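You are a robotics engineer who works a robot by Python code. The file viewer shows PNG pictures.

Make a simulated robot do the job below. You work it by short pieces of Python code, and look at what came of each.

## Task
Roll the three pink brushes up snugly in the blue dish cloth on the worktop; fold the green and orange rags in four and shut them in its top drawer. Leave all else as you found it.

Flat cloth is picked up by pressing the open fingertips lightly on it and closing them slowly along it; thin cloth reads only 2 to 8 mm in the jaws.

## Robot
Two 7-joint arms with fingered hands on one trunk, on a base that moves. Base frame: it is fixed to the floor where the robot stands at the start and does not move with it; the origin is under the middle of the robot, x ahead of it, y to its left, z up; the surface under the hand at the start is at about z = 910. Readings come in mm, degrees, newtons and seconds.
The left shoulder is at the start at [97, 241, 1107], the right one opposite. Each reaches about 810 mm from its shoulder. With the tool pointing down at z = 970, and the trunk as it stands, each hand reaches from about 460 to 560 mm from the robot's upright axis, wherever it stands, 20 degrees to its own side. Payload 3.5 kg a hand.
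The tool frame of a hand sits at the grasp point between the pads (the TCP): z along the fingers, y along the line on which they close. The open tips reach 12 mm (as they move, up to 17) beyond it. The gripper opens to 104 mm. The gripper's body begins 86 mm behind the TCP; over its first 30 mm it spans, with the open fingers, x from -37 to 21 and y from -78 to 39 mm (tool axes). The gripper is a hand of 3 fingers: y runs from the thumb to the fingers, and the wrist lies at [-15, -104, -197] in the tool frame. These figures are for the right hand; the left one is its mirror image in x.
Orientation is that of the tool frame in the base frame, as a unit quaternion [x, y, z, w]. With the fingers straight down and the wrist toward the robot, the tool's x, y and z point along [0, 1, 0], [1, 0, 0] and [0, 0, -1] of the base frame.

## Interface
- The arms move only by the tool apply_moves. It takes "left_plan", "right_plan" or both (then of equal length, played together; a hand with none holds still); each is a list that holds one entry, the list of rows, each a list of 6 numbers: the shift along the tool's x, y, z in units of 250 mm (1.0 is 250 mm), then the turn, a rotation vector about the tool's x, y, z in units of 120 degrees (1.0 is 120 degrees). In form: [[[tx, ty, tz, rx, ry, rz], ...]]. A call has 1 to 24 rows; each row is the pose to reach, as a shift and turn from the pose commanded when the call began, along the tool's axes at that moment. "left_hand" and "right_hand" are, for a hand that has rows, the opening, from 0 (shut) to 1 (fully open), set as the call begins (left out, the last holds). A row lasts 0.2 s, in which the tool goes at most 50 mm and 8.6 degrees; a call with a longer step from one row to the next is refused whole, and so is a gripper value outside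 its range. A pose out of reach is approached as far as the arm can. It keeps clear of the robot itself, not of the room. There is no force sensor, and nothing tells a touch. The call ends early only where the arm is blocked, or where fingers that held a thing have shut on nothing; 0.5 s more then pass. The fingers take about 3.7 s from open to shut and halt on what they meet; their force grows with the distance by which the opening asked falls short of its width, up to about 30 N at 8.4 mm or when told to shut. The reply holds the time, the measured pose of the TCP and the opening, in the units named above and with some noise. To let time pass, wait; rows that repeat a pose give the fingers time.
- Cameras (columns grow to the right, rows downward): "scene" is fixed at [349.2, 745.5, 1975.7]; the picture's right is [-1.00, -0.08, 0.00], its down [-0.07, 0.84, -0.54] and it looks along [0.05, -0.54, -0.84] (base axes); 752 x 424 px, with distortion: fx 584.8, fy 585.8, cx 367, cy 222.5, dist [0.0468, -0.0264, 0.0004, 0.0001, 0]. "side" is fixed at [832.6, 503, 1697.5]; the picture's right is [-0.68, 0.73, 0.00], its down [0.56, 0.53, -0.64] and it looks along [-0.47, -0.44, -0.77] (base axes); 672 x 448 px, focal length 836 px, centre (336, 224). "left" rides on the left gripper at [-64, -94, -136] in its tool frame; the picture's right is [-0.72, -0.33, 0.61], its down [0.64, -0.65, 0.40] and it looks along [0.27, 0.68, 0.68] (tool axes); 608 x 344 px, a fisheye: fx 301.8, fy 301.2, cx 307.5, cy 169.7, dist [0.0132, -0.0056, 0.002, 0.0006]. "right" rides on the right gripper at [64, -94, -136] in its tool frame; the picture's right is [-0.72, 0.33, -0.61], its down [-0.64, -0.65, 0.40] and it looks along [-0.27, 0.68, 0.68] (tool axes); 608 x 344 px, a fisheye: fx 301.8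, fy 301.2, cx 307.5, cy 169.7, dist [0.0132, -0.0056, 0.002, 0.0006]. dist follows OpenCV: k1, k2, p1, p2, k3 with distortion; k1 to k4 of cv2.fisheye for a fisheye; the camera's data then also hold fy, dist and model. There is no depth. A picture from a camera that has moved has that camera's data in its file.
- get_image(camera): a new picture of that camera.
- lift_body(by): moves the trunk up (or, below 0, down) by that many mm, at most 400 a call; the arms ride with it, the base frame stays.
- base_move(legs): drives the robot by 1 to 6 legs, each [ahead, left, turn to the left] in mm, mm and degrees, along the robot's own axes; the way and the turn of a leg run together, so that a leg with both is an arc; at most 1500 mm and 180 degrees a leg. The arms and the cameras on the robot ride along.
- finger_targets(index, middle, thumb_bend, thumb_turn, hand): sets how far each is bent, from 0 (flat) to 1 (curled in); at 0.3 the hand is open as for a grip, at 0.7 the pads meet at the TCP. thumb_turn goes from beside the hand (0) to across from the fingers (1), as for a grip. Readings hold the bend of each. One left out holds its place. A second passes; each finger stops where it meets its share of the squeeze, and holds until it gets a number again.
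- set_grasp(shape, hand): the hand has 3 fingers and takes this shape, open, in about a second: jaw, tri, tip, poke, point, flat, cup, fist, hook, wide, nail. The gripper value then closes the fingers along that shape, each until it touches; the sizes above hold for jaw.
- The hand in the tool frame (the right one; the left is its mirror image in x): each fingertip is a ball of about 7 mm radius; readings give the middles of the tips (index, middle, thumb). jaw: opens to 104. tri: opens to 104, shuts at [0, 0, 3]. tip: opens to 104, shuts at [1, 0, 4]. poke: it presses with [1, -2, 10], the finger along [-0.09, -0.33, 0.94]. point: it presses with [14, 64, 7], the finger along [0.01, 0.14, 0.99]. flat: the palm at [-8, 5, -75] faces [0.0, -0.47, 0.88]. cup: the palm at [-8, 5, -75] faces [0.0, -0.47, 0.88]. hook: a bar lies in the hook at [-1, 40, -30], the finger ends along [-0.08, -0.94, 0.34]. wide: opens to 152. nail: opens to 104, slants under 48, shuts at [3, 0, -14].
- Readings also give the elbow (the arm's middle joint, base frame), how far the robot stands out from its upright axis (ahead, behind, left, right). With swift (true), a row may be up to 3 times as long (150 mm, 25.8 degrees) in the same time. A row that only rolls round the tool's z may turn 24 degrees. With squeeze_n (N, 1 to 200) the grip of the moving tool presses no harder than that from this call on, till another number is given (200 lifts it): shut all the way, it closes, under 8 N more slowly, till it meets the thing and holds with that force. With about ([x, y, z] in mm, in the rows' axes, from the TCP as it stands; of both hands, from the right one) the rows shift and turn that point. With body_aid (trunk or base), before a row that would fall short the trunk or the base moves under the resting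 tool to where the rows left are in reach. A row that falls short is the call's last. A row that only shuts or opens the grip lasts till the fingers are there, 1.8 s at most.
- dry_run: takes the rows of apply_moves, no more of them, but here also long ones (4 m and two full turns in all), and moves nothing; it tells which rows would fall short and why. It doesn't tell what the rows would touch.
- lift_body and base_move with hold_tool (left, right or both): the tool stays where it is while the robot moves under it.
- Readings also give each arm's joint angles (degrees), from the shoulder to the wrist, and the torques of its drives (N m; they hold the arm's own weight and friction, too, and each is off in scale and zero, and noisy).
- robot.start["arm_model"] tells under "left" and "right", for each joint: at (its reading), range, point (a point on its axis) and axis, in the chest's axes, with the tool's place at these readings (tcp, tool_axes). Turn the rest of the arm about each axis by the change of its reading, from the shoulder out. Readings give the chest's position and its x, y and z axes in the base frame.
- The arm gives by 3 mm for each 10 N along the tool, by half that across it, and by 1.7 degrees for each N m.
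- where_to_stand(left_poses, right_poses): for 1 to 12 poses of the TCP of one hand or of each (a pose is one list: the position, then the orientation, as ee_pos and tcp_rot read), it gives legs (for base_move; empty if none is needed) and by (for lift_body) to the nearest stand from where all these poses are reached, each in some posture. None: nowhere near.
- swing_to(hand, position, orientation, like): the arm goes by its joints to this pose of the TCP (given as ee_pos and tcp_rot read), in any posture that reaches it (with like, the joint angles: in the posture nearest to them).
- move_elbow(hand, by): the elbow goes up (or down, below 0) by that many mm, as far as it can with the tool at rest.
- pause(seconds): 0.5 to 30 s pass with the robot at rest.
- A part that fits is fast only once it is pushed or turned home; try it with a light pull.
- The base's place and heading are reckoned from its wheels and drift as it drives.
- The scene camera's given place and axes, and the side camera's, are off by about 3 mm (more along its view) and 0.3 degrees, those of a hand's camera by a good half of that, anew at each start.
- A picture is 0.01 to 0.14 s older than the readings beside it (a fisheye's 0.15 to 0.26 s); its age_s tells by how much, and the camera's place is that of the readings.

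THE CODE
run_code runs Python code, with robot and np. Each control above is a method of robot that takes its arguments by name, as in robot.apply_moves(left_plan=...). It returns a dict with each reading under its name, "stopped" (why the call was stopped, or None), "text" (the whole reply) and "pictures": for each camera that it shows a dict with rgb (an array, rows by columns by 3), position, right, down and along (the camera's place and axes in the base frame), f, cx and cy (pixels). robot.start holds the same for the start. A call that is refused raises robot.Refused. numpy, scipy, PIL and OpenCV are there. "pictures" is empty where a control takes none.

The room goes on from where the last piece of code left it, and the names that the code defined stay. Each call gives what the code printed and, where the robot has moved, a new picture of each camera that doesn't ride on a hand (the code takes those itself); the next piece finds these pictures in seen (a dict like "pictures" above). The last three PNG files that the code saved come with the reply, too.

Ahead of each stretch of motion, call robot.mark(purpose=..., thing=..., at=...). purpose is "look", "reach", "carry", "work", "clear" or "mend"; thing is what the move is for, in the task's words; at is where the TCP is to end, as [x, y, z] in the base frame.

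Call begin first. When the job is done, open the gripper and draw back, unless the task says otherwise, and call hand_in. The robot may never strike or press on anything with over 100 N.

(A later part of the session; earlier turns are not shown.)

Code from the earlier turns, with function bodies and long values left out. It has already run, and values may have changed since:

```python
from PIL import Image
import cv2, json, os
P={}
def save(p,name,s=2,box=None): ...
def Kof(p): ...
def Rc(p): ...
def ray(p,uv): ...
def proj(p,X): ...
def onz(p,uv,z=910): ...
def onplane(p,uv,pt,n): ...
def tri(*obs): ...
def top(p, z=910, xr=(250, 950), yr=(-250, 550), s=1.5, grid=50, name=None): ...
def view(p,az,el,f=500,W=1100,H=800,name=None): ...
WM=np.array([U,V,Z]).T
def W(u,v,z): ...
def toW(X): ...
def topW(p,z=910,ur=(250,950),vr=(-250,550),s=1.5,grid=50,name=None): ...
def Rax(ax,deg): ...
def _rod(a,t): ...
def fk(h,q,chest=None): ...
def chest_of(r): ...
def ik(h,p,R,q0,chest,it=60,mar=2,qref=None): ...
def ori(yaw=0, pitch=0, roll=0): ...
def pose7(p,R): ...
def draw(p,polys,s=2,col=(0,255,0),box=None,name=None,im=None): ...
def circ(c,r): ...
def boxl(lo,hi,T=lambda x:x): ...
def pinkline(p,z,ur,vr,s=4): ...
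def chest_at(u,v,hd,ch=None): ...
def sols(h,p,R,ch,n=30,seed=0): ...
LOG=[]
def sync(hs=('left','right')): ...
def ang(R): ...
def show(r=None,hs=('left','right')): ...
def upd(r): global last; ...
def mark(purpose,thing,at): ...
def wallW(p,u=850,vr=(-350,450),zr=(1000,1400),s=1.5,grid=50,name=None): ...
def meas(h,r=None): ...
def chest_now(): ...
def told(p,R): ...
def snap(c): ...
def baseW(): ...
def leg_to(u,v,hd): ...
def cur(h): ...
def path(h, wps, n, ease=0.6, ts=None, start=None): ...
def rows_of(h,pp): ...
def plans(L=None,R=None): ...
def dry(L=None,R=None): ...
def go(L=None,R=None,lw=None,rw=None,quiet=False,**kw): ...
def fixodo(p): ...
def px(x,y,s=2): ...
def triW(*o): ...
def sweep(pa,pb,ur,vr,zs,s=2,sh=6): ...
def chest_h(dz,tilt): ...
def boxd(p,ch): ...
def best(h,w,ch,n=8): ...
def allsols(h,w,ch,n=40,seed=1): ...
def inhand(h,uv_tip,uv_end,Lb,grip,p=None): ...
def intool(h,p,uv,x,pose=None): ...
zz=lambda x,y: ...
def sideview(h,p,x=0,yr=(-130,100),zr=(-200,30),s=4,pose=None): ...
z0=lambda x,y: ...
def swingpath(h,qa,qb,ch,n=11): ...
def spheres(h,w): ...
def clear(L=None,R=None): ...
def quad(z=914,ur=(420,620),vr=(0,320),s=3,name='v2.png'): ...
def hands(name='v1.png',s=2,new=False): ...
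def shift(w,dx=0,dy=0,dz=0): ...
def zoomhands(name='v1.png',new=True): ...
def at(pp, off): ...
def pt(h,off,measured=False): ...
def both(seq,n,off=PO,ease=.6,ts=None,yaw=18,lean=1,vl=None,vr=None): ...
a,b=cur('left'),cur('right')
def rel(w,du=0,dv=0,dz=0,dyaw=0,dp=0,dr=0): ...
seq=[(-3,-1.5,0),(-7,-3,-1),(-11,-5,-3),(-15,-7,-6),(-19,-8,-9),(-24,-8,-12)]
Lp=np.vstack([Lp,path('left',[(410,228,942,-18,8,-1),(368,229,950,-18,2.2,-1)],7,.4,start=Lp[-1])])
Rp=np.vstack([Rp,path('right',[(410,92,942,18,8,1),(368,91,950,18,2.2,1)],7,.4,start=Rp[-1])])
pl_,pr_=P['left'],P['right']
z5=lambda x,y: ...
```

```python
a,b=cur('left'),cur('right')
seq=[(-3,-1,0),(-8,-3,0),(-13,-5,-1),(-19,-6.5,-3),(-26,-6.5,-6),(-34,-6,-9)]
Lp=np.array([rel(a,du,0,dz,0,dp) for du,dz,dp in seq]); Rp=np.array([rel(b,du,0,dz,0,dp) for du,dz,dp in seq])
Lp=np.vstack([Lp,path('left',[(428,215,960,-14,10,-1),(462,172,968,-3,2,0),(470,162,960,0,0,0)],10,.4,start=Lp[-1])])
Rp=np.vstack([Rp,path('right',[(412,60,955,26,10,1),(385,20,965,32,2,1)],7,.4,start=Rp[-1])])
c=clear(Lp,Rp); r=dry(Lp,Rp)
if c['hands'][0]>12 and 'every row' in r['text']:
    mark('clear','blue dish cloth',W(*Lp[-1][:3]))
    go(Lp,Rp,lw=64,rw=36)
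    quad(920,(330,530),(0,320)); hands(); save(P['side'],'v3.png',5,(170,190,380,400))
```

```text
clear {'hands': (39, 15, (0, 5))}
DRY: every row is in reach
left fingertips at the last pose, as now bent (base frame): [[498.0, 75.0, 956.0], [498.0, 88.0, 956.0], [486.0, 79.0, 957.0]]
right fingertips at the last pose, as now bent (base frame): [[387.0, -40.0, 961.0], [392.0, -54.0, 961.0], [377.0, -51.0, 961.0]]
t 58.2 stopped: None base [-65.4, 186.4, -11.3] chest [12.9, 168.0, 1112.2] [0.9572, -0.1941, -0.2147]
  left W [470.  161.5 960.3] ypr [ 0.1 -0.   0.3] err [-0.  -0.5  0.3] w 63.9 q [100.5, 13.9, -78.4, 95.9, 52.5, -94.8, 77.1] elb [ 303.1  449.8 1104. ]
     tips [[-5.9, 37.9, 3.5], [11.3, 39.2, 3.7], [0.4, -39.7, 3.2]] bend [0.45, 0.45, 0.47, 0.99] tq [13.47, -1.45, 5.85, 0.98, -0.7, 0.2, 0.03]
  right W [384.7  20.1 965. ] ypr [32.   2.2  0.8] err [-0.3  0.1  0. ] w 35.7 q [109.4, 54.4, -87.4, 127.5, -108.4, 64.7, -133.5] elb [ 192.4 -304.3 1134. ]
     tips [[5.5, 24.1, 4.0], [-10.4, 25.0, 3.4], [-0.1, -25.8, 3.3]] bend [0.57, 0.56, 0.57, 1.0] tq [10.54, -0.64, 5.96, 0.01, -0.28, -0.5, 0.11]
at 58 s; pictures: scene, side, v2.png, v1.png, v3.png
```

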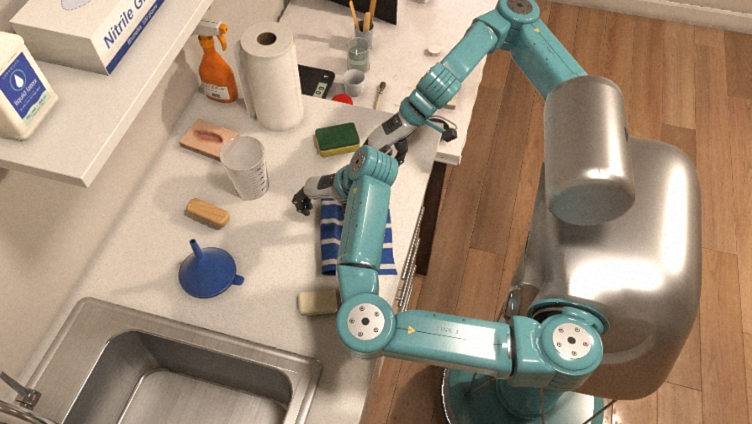

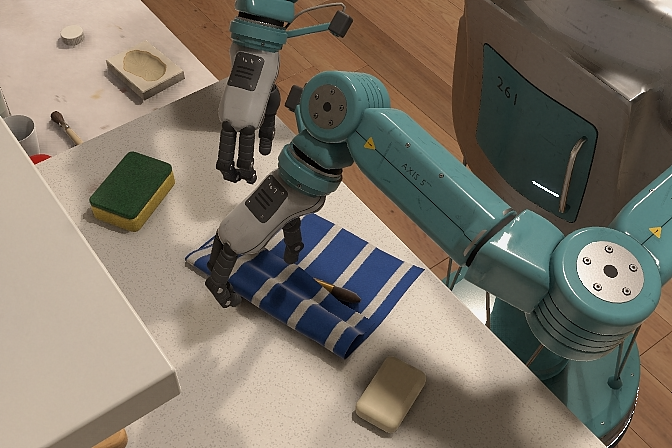

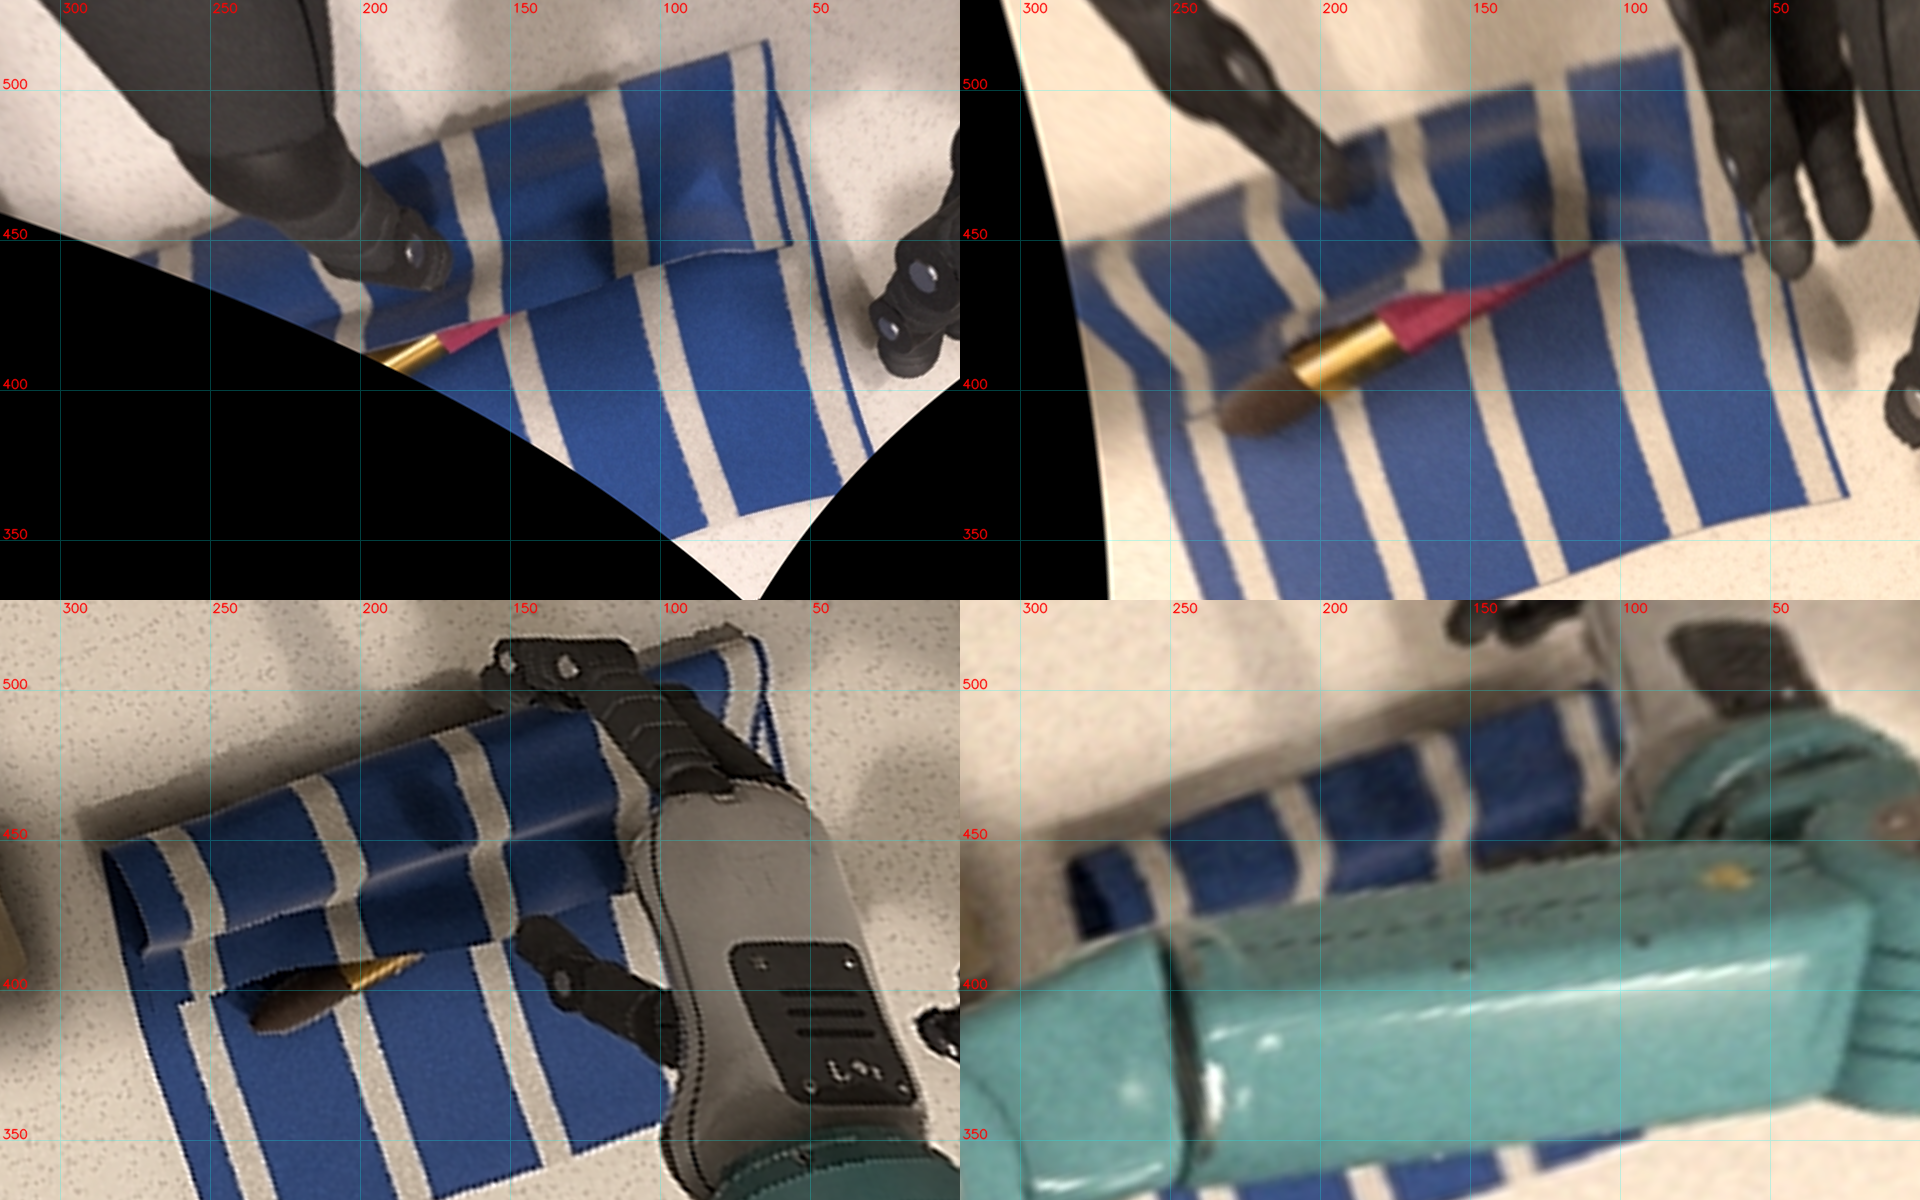

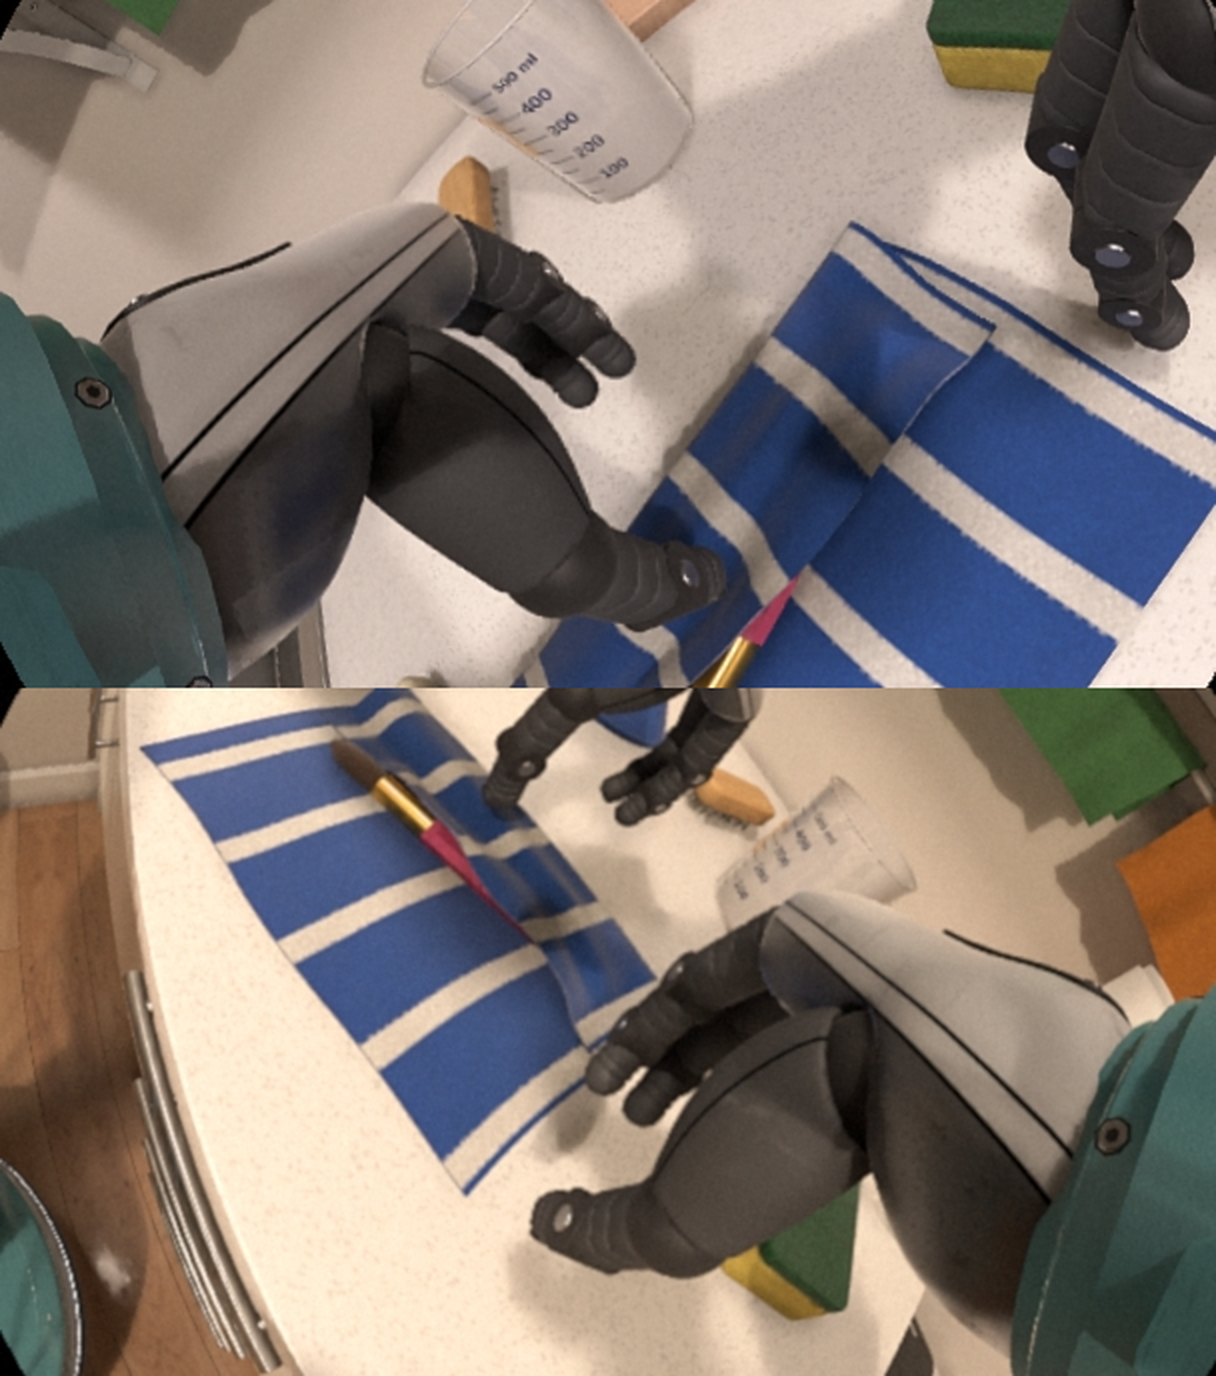

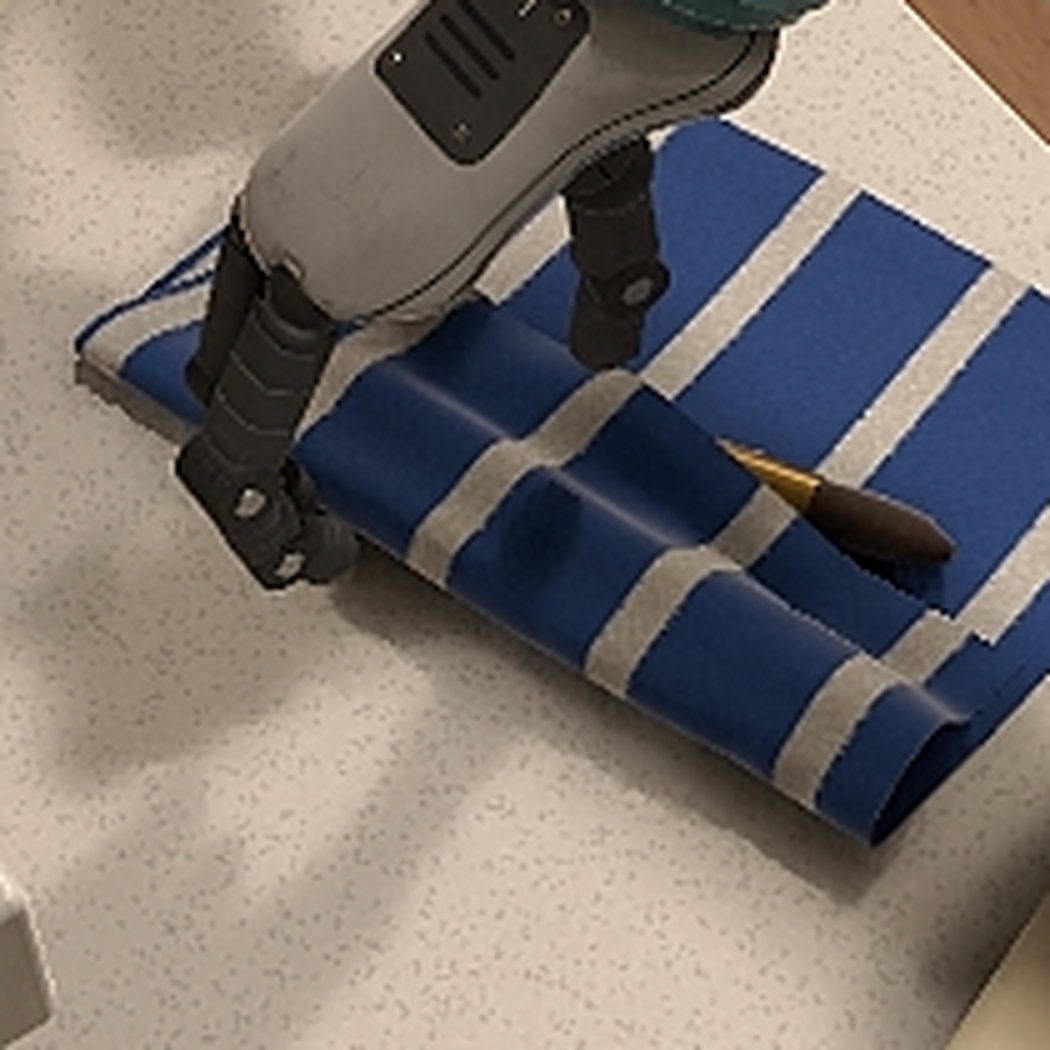

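```python
def enh(im,g=.55): return np.uint8(255*(np.array(im)/255.)**g)
def avg(c,n=6):
    p=snap(c); a=p['rgb'].astype(float)
    for i in range(n-1): a+=robot.get_image(camera=c)['pictures'][c]['rgb']
    p['rgb']=np.uint8(np.round(a/n)); return p
for c in ('left','right','side','scene'): avg(c,4)
Image.fromarray(enh(Image.fromarray(P['side']['rgb']).crop((270,260,400,380)).resize((1170,1080),Image.LANCZOS))).save('v1.png')
def look(p,X,sc=5,Wd=1200,H=800,g=.75):
    d=X-p['position']; az=np.degrees(np.arctan2(d[1],d[0])); el=np.degrees(np.arctan2(d[2],np.hypot(d[0],d[1])))
    v=view(p,az,el,f=np.linalg.norm(d)*sc,W=Wd,H=H); v['rgb']=enh(v['rgb'],g); return v
vr_=look(P['right'],W(450,160,920),7); Image.fromarray(vr_['rgb']).save('v2.png')
vl_=look(P['left'],W(460,130,920),5); Image.fromarray(vl_['rgb']).save('v3.png')
for r in LOG[-3:]: print(r['time'],r['left_width'],r['right_width'],r['left_bend'],r['stopped'])
print(LOG[-1]['text'][-400:])
```

```text
53.2 0.0 0.0 [0.7, 0.72, 0.7, 1.0] None
54.6 0.0 0.0 [0.7, 0.72, 0.7, 1.0] None
58.2 63.9 35.7 [0.45, 0.45, 0.47, 0.99] None
335.0, 1134.0]
left joints allow a turn about the tool's z of: [130.0, -90.0]
right joints allow a turn about the tool's z of: [70.0, -20.0]
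trunk travel left (down, up): [-206.0, 548.0]
robot x, y, heading: [-65.4, 186.4, -11.3]
stands out: [640.0, 240.0, 340.0, 530.0]
chest position: [12.9, 168.0, 1112.2]
chest axes: [[0.9572, -0.1941, -0.2147], [0.1988, 0.98, 0.0001], [0.2104, -0.0428, 0.9767]]
at 58 s; pictures: v1.png, v2.png, v3.png
```

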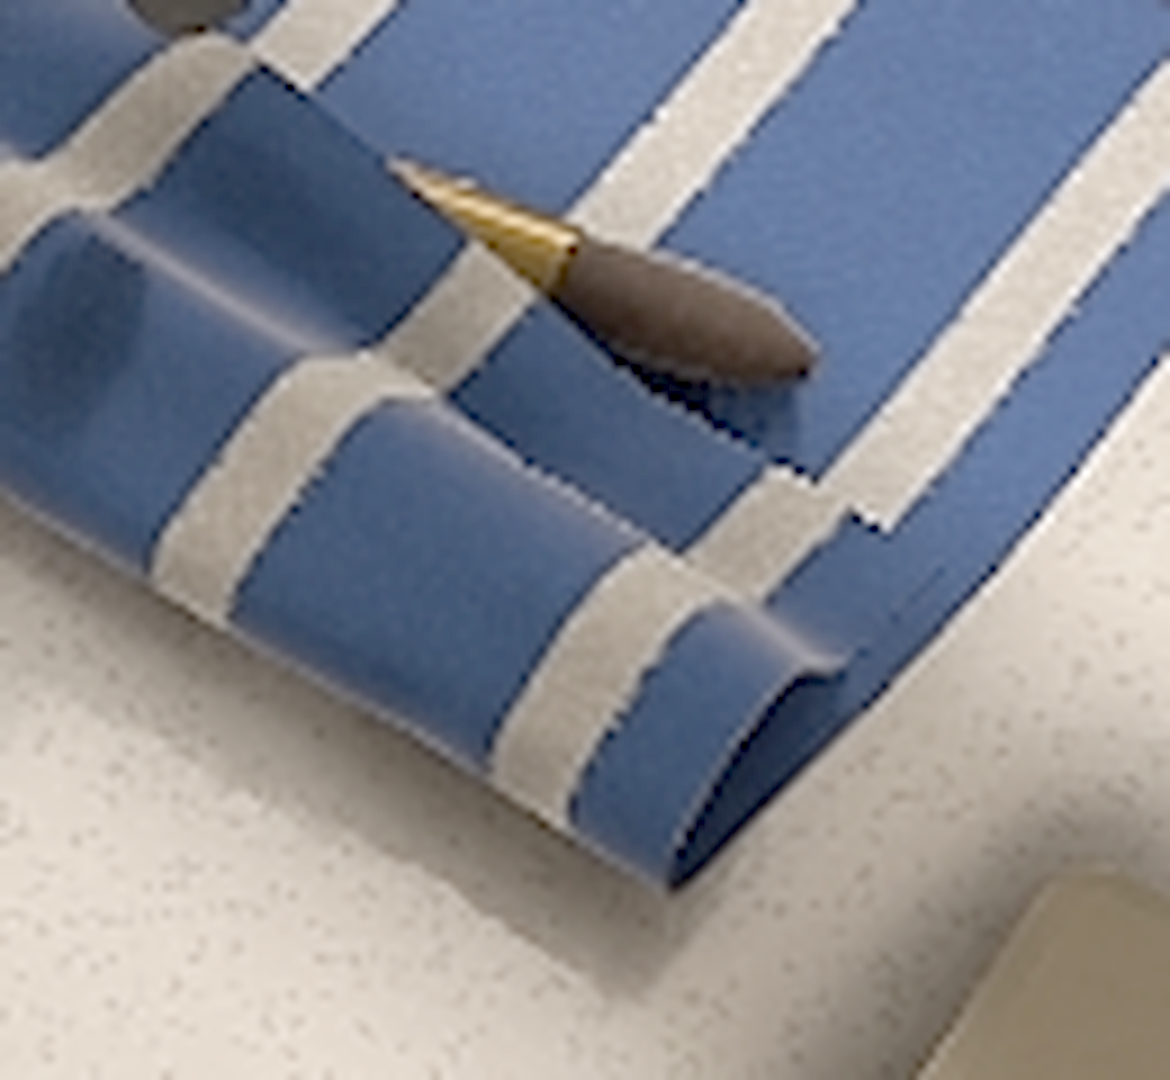

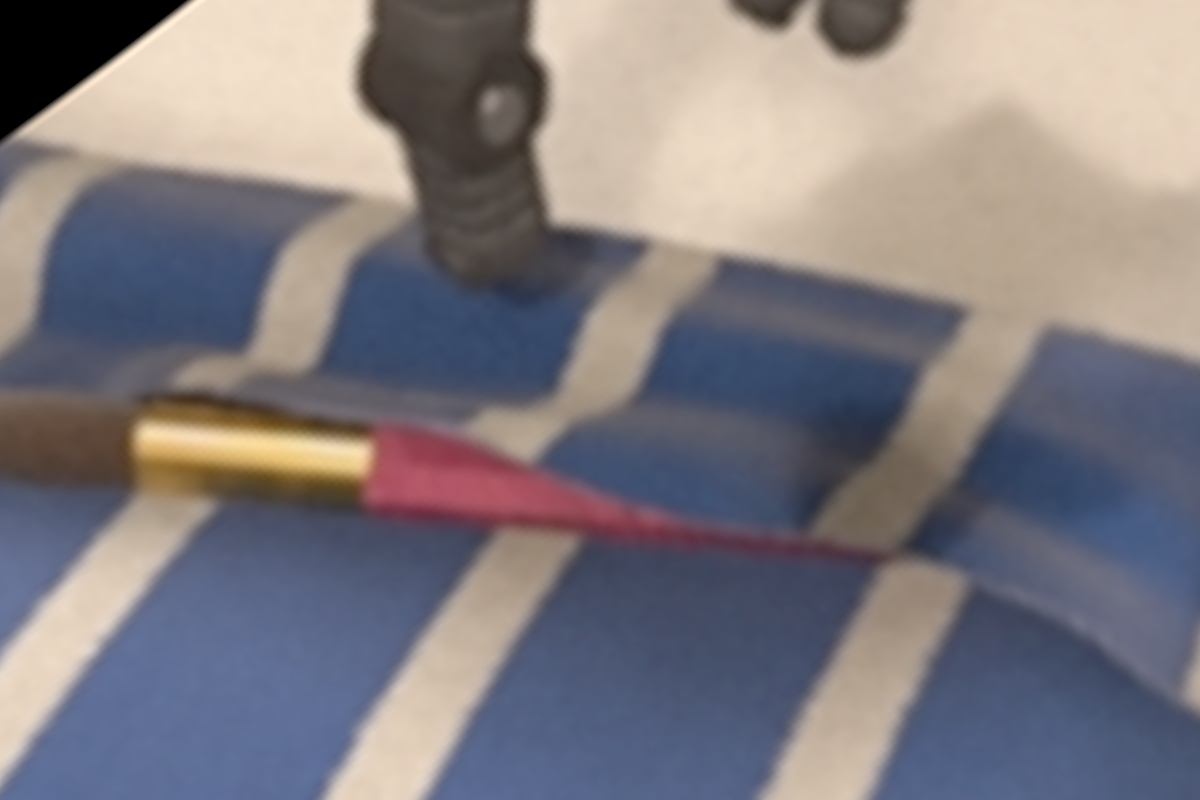

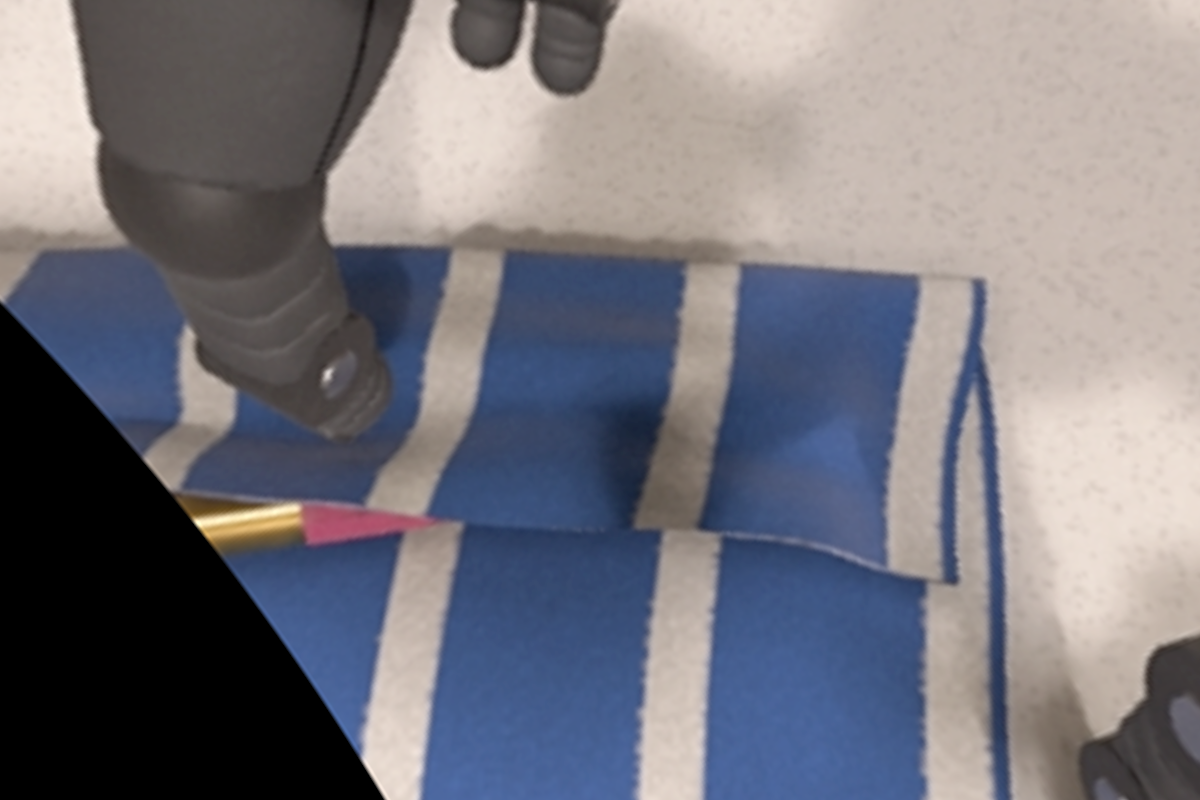

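```python
def frameF(yaw):
    Fm=WM@Rax([0,0,1],yaw); return Fm
def samp(p,X):
    uv=proj(p,X.reshape(-1,3)).astype(np.float32).reshape(X.shape[0],-1,2)
    return cv2.remap(p['rgb'],uv[...,0],uv[...,1],cv2.INTER_LINEAR).astype(np.float32)
def white(im):
    s=im.sum(-1)+1; return np.clip(((im[...,0]-im[...,2])/s+0.22)/0.25,0,1)
def section(pa,pb,yaw,b0,ar,zr=(905,960),half=22,s=4,off=(0,0,0)):
    Fm=frameF(yaw); As=np.arange(ar[0],ar[1],1/s); Zs=np.arange(zr[1],zr[0],-1/s); cost=0
    Zz,Aa=np.meshgrid(Zs,As,indexing='ij')
    for b in np.arange(b0-half,b0+half,1.):
        X=np.stack([Aa,np.full_like(Aa,b),Zz],-1)@Fm.T
        cost=cost+np.abs(white(samp(pa,X+np.array(off)))-white(samp(pb,X)))
    im=np.uint8(255*np.exp(-(cost-cost.min())/4)); im=cv2.cvtColor(im,cv2.COLOR_GRAY2RGB)
    for z in range(910,zr[1],10): cv2.line(im,(0,int((zr[1]-z)*s)),(im.shape[1],int((zr[1]-z)*s)),(255,0,0),1); cv2.putText(im,str(z),(0,int((zr[1]-z)*s)-2),0,.4,(255,255,0),1)
    for a in range(int(ar[0]/10+1)*10,int(ar[1]),10): cv2.line(im,(int((a-ar[0])*s),0),(int((a-ar[0])*s),im.shape[0]),(0,120,0),1); cv2.putText(im,str(a),(int((a-ar[0])*s),12),0,.35,(255,255,0),1)
    return im
def topF(p,yaw,z,ar,br,s=3,grid=20):
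    q=dict(p); Fm=frameF(yaw)
    for k in ('position','right','down','along'): q[k]=p[k]@Fm
    return top(q,z,ar,br,s,grid)
ims=[topF(P[c],16.5,912,(340,540),(-110,170)) for c in ('left','right','side','scene')]
Image.fromarray(np.vstack([np.hstack(ims[:2]),np.hstack(ims[2:])])).save('v2.png')
ims=[section(P['side'],P['right'],16.5,b,(400,530),s=6) for b in (120,72,22)]+[section(P['left'],P['right'],16.5,b,(400,530),s=6) for b in (22,-28,-70)]
Image.fromarray(np.hstack([np.vstack(ims[:3]),np.vstack(ims[3:])])).save('v1.png')
```

```text
at 58 s; pictures: v2.png, v1.png
```

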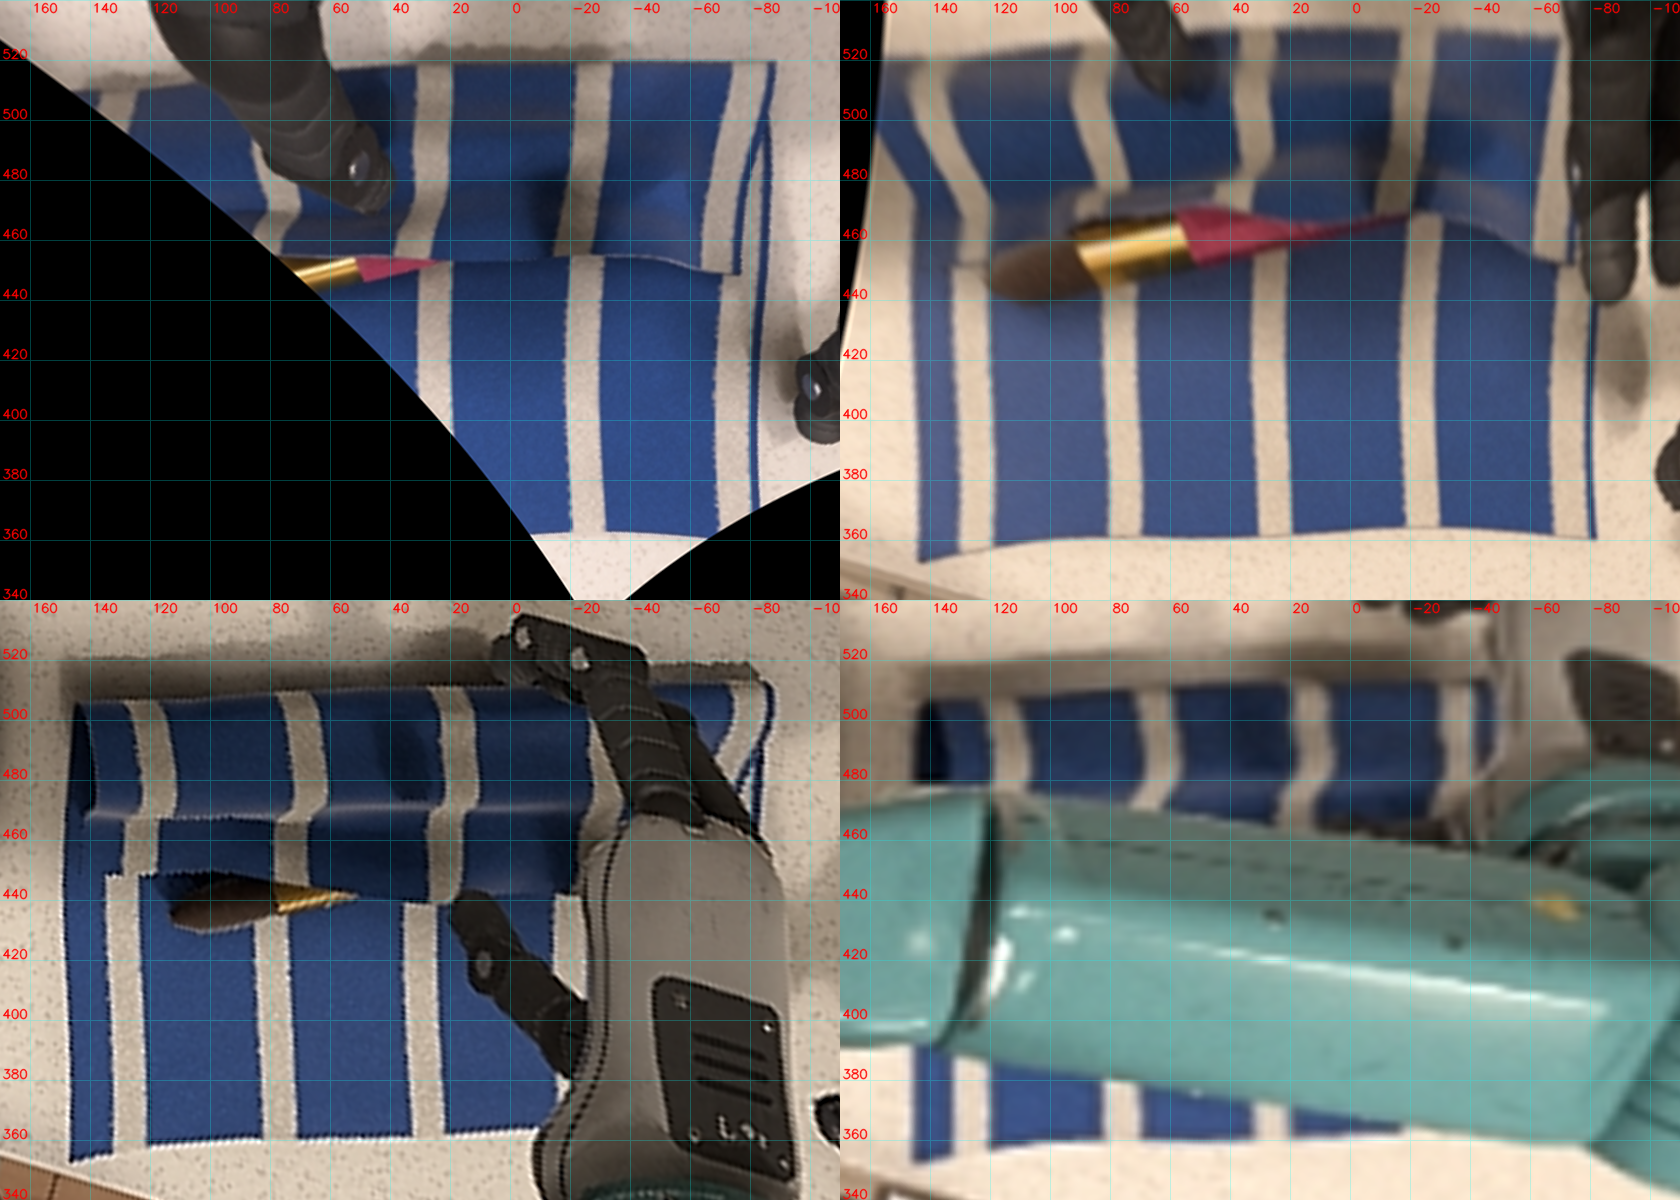

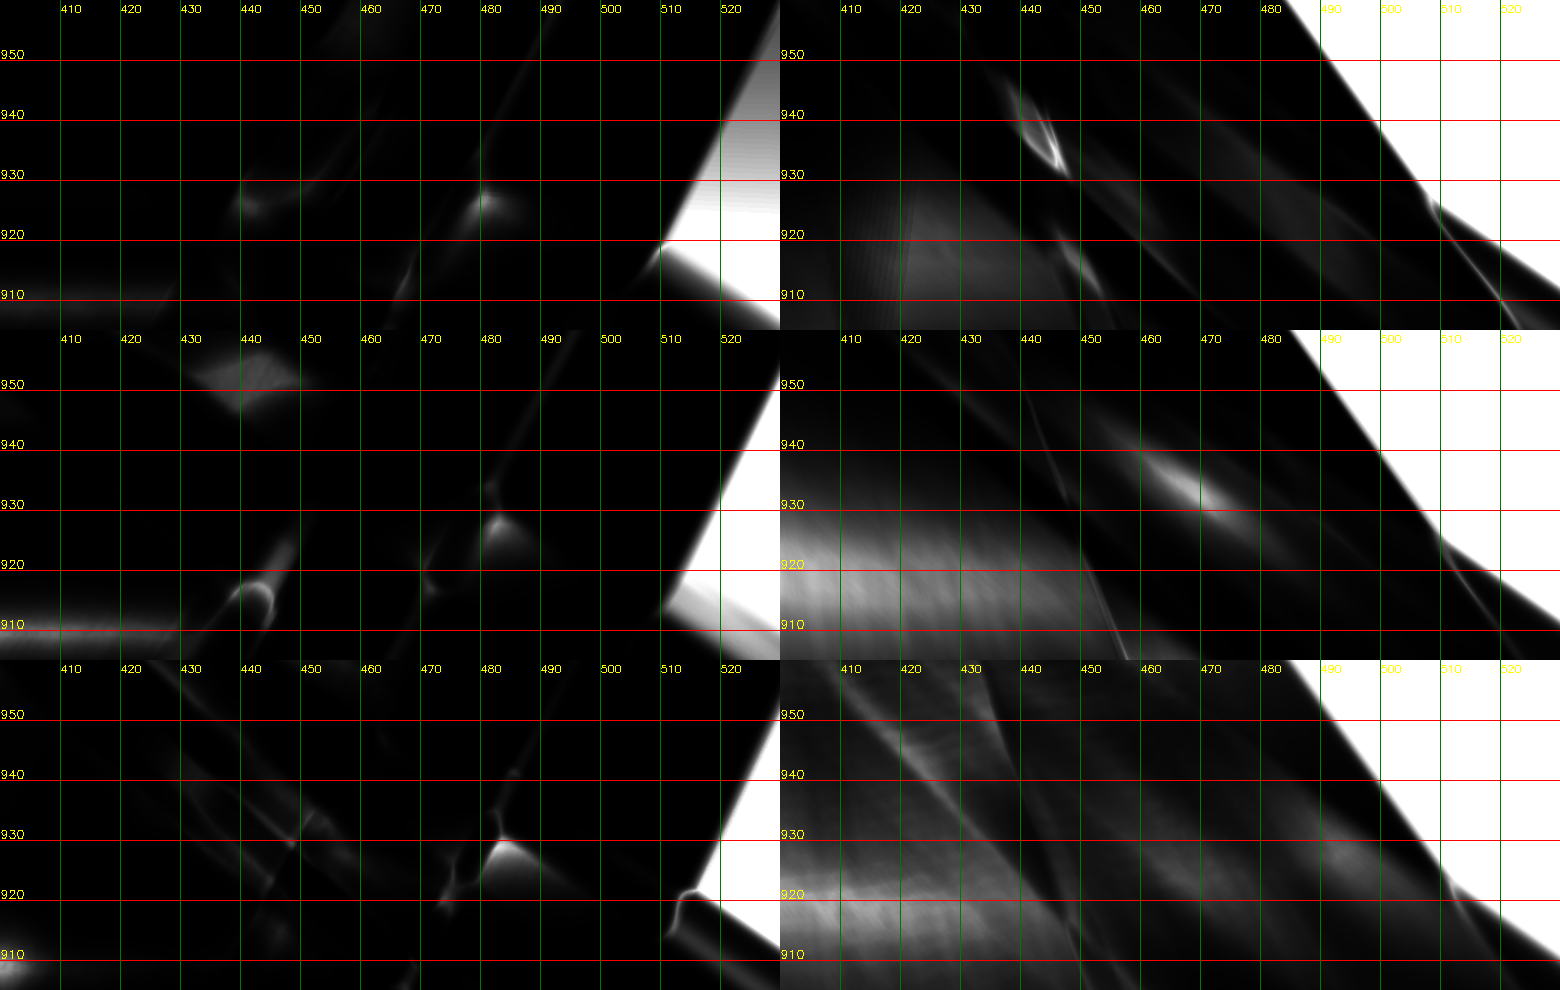

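```python
def F2W(a,b,yaw=16.5):
    c,s=np.cos(np.radians(yaw)),np.sin(np.radians(yaw)); return a*c-b*s,a*s+b*c
g=np.array([*F2W(477,40),925.0,17.5,0,-6])
Lp=path('left',[rel(g,0,0,22),g],7)
c=clear(Lp); r=dry(Lp)
if c['hands'][0]>10 and 'every row' in r['text']:
    mark('reach','pink brushes in the dish cloth',W(*g[:3]))
    go(Lp,lw=75)
    zoomhands('v2.png')
    Image.fromarray(look(P['right'],W(450,170,925),6)['rgb']).save('v1.png')
```

```text
clear {'hands': (36, 6, (0, 5))}
DRY: every row is in reach
left fingertips at the last pose, as now bent (base frame): [[514.0, 92.0, 922.0], [512.0, 109.0, 920.0], [435.0, 89.0, 922.0]]
t 60.1 stopped: None base [-65.4, 186.4, -11.3] chest [12.6, 168.2, 1113.0] [0.9573, -0.1942, -0.214]
  left W [446.1 173.9 925.1] ypr [17.4 -0.2 -5.7] err [0.1 0.  0.1] w 71.7 q [95.1, 15.3, -79.8, 103.5, 47.3, -102.3, 99.8] elb [ 300.8  456.4 1076. ]
     tips [[-6.5, 45.8, 3.9], [10.5, 44.1, 4.0], [-0.4, -44.6, 3.7]] bend [0.41, 0.42, 0.43, 0.99] tq [13.33, -1.36, 5.84, 0.99, -0.64, 0.03, 0.01]
at 60 s; pictures: scene, side, v2.png, v1.png
```

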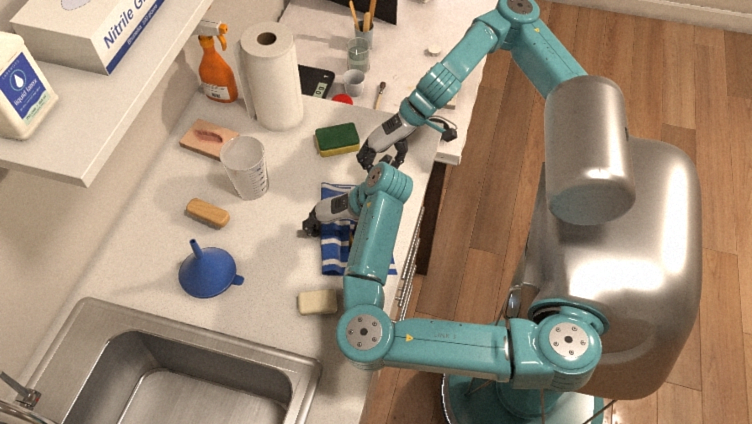

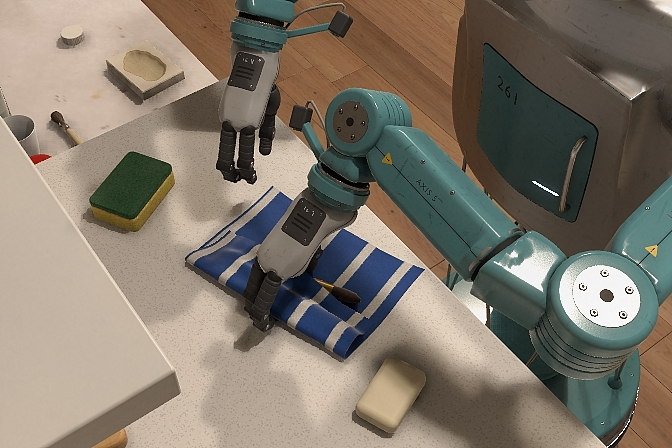

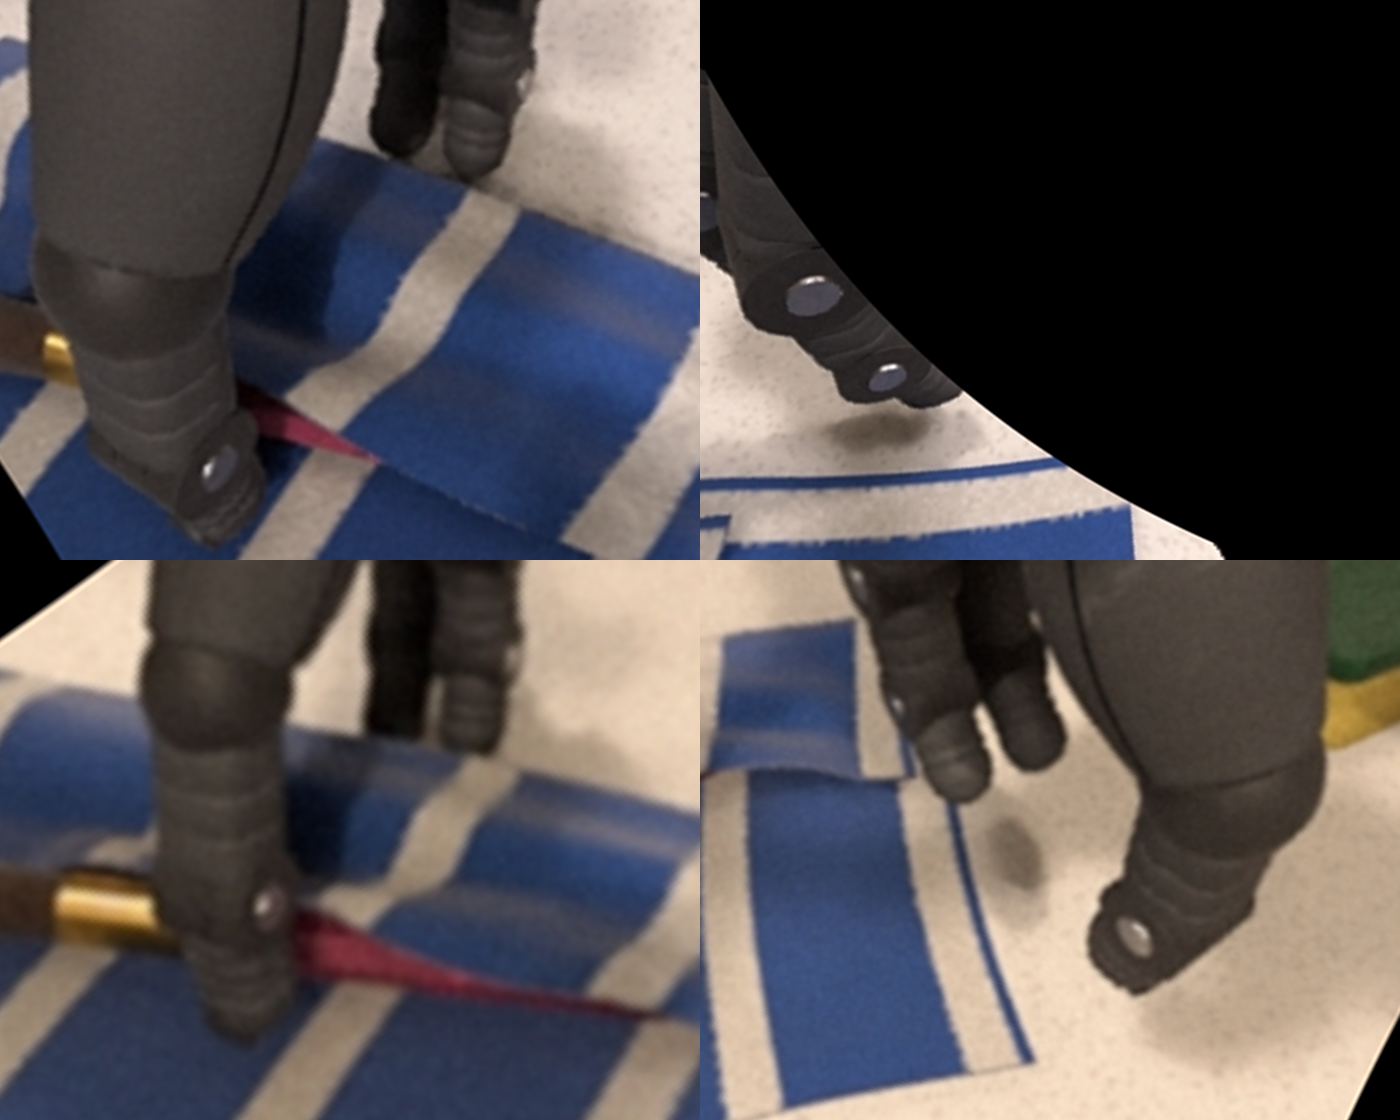

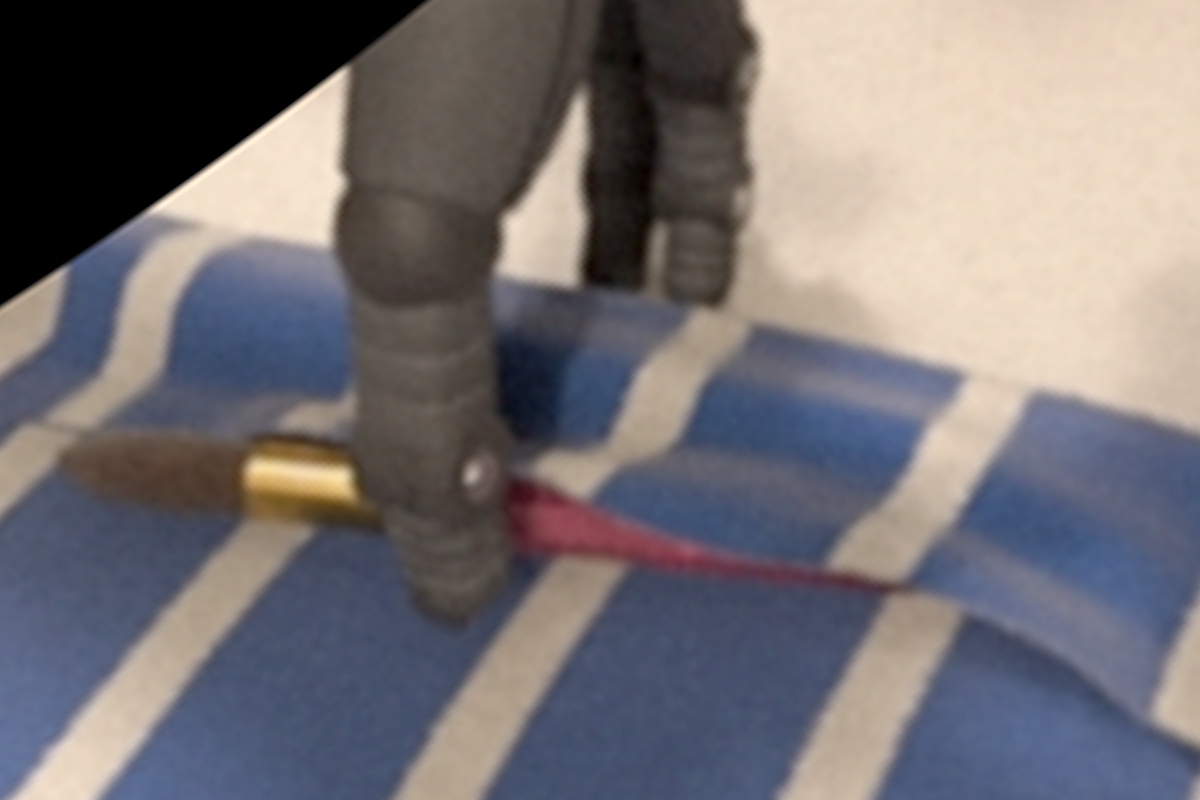

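```python
mark('work','pink brushes in the dish cloth',W(*shift(g,0,12)[:3]))
go(np.array([shift(g,0,d) for d in (2,4,6,8,10,12)]),lw=44,squeeze_n=12)
def three(X,sc=6):
    ims=[look(snap('right'),X,sc,1000,600)['rgb'],look(snap('left'),X,sc*.7,1000,600)['rgb']]
    Image.fromarray(np.vstack(ims)).save('v1.png')
    Image.fromarray(look(snap('side'),X,sc*.8,1300,1000)['rgb']).save('v2.png')
three(W(450,170,925))
```

```text
t 61.8 stopped: None base [-65.4, 186.4, -11.3] chest [12.6, 168.2, 1112.9] [0.9574, -0.1941, -0.214]
  left W [457.2 177.3 924.7] ypr [17.5 -0.1 -5.8] err [-0.2 -0.1 -0.3] w 44.7 q [95.1, 15.6, -79.7, 101.6, 46.9, -100.8, 98.1] elb [ 300.4  458.4 1076. ]
     tips [[-5.8, 29.5, 2.8], [10.9, 28.9, 4.0], [0.8, -30.3, 3.2]] bend [0.53, 0.53, 0.52, 1.0] tq [13.04, -1.41, 5.83, 1.2, -0.65, 0.08, -0.02]
at 62 s; pictures: scene, side, v1.png, v2.png
```

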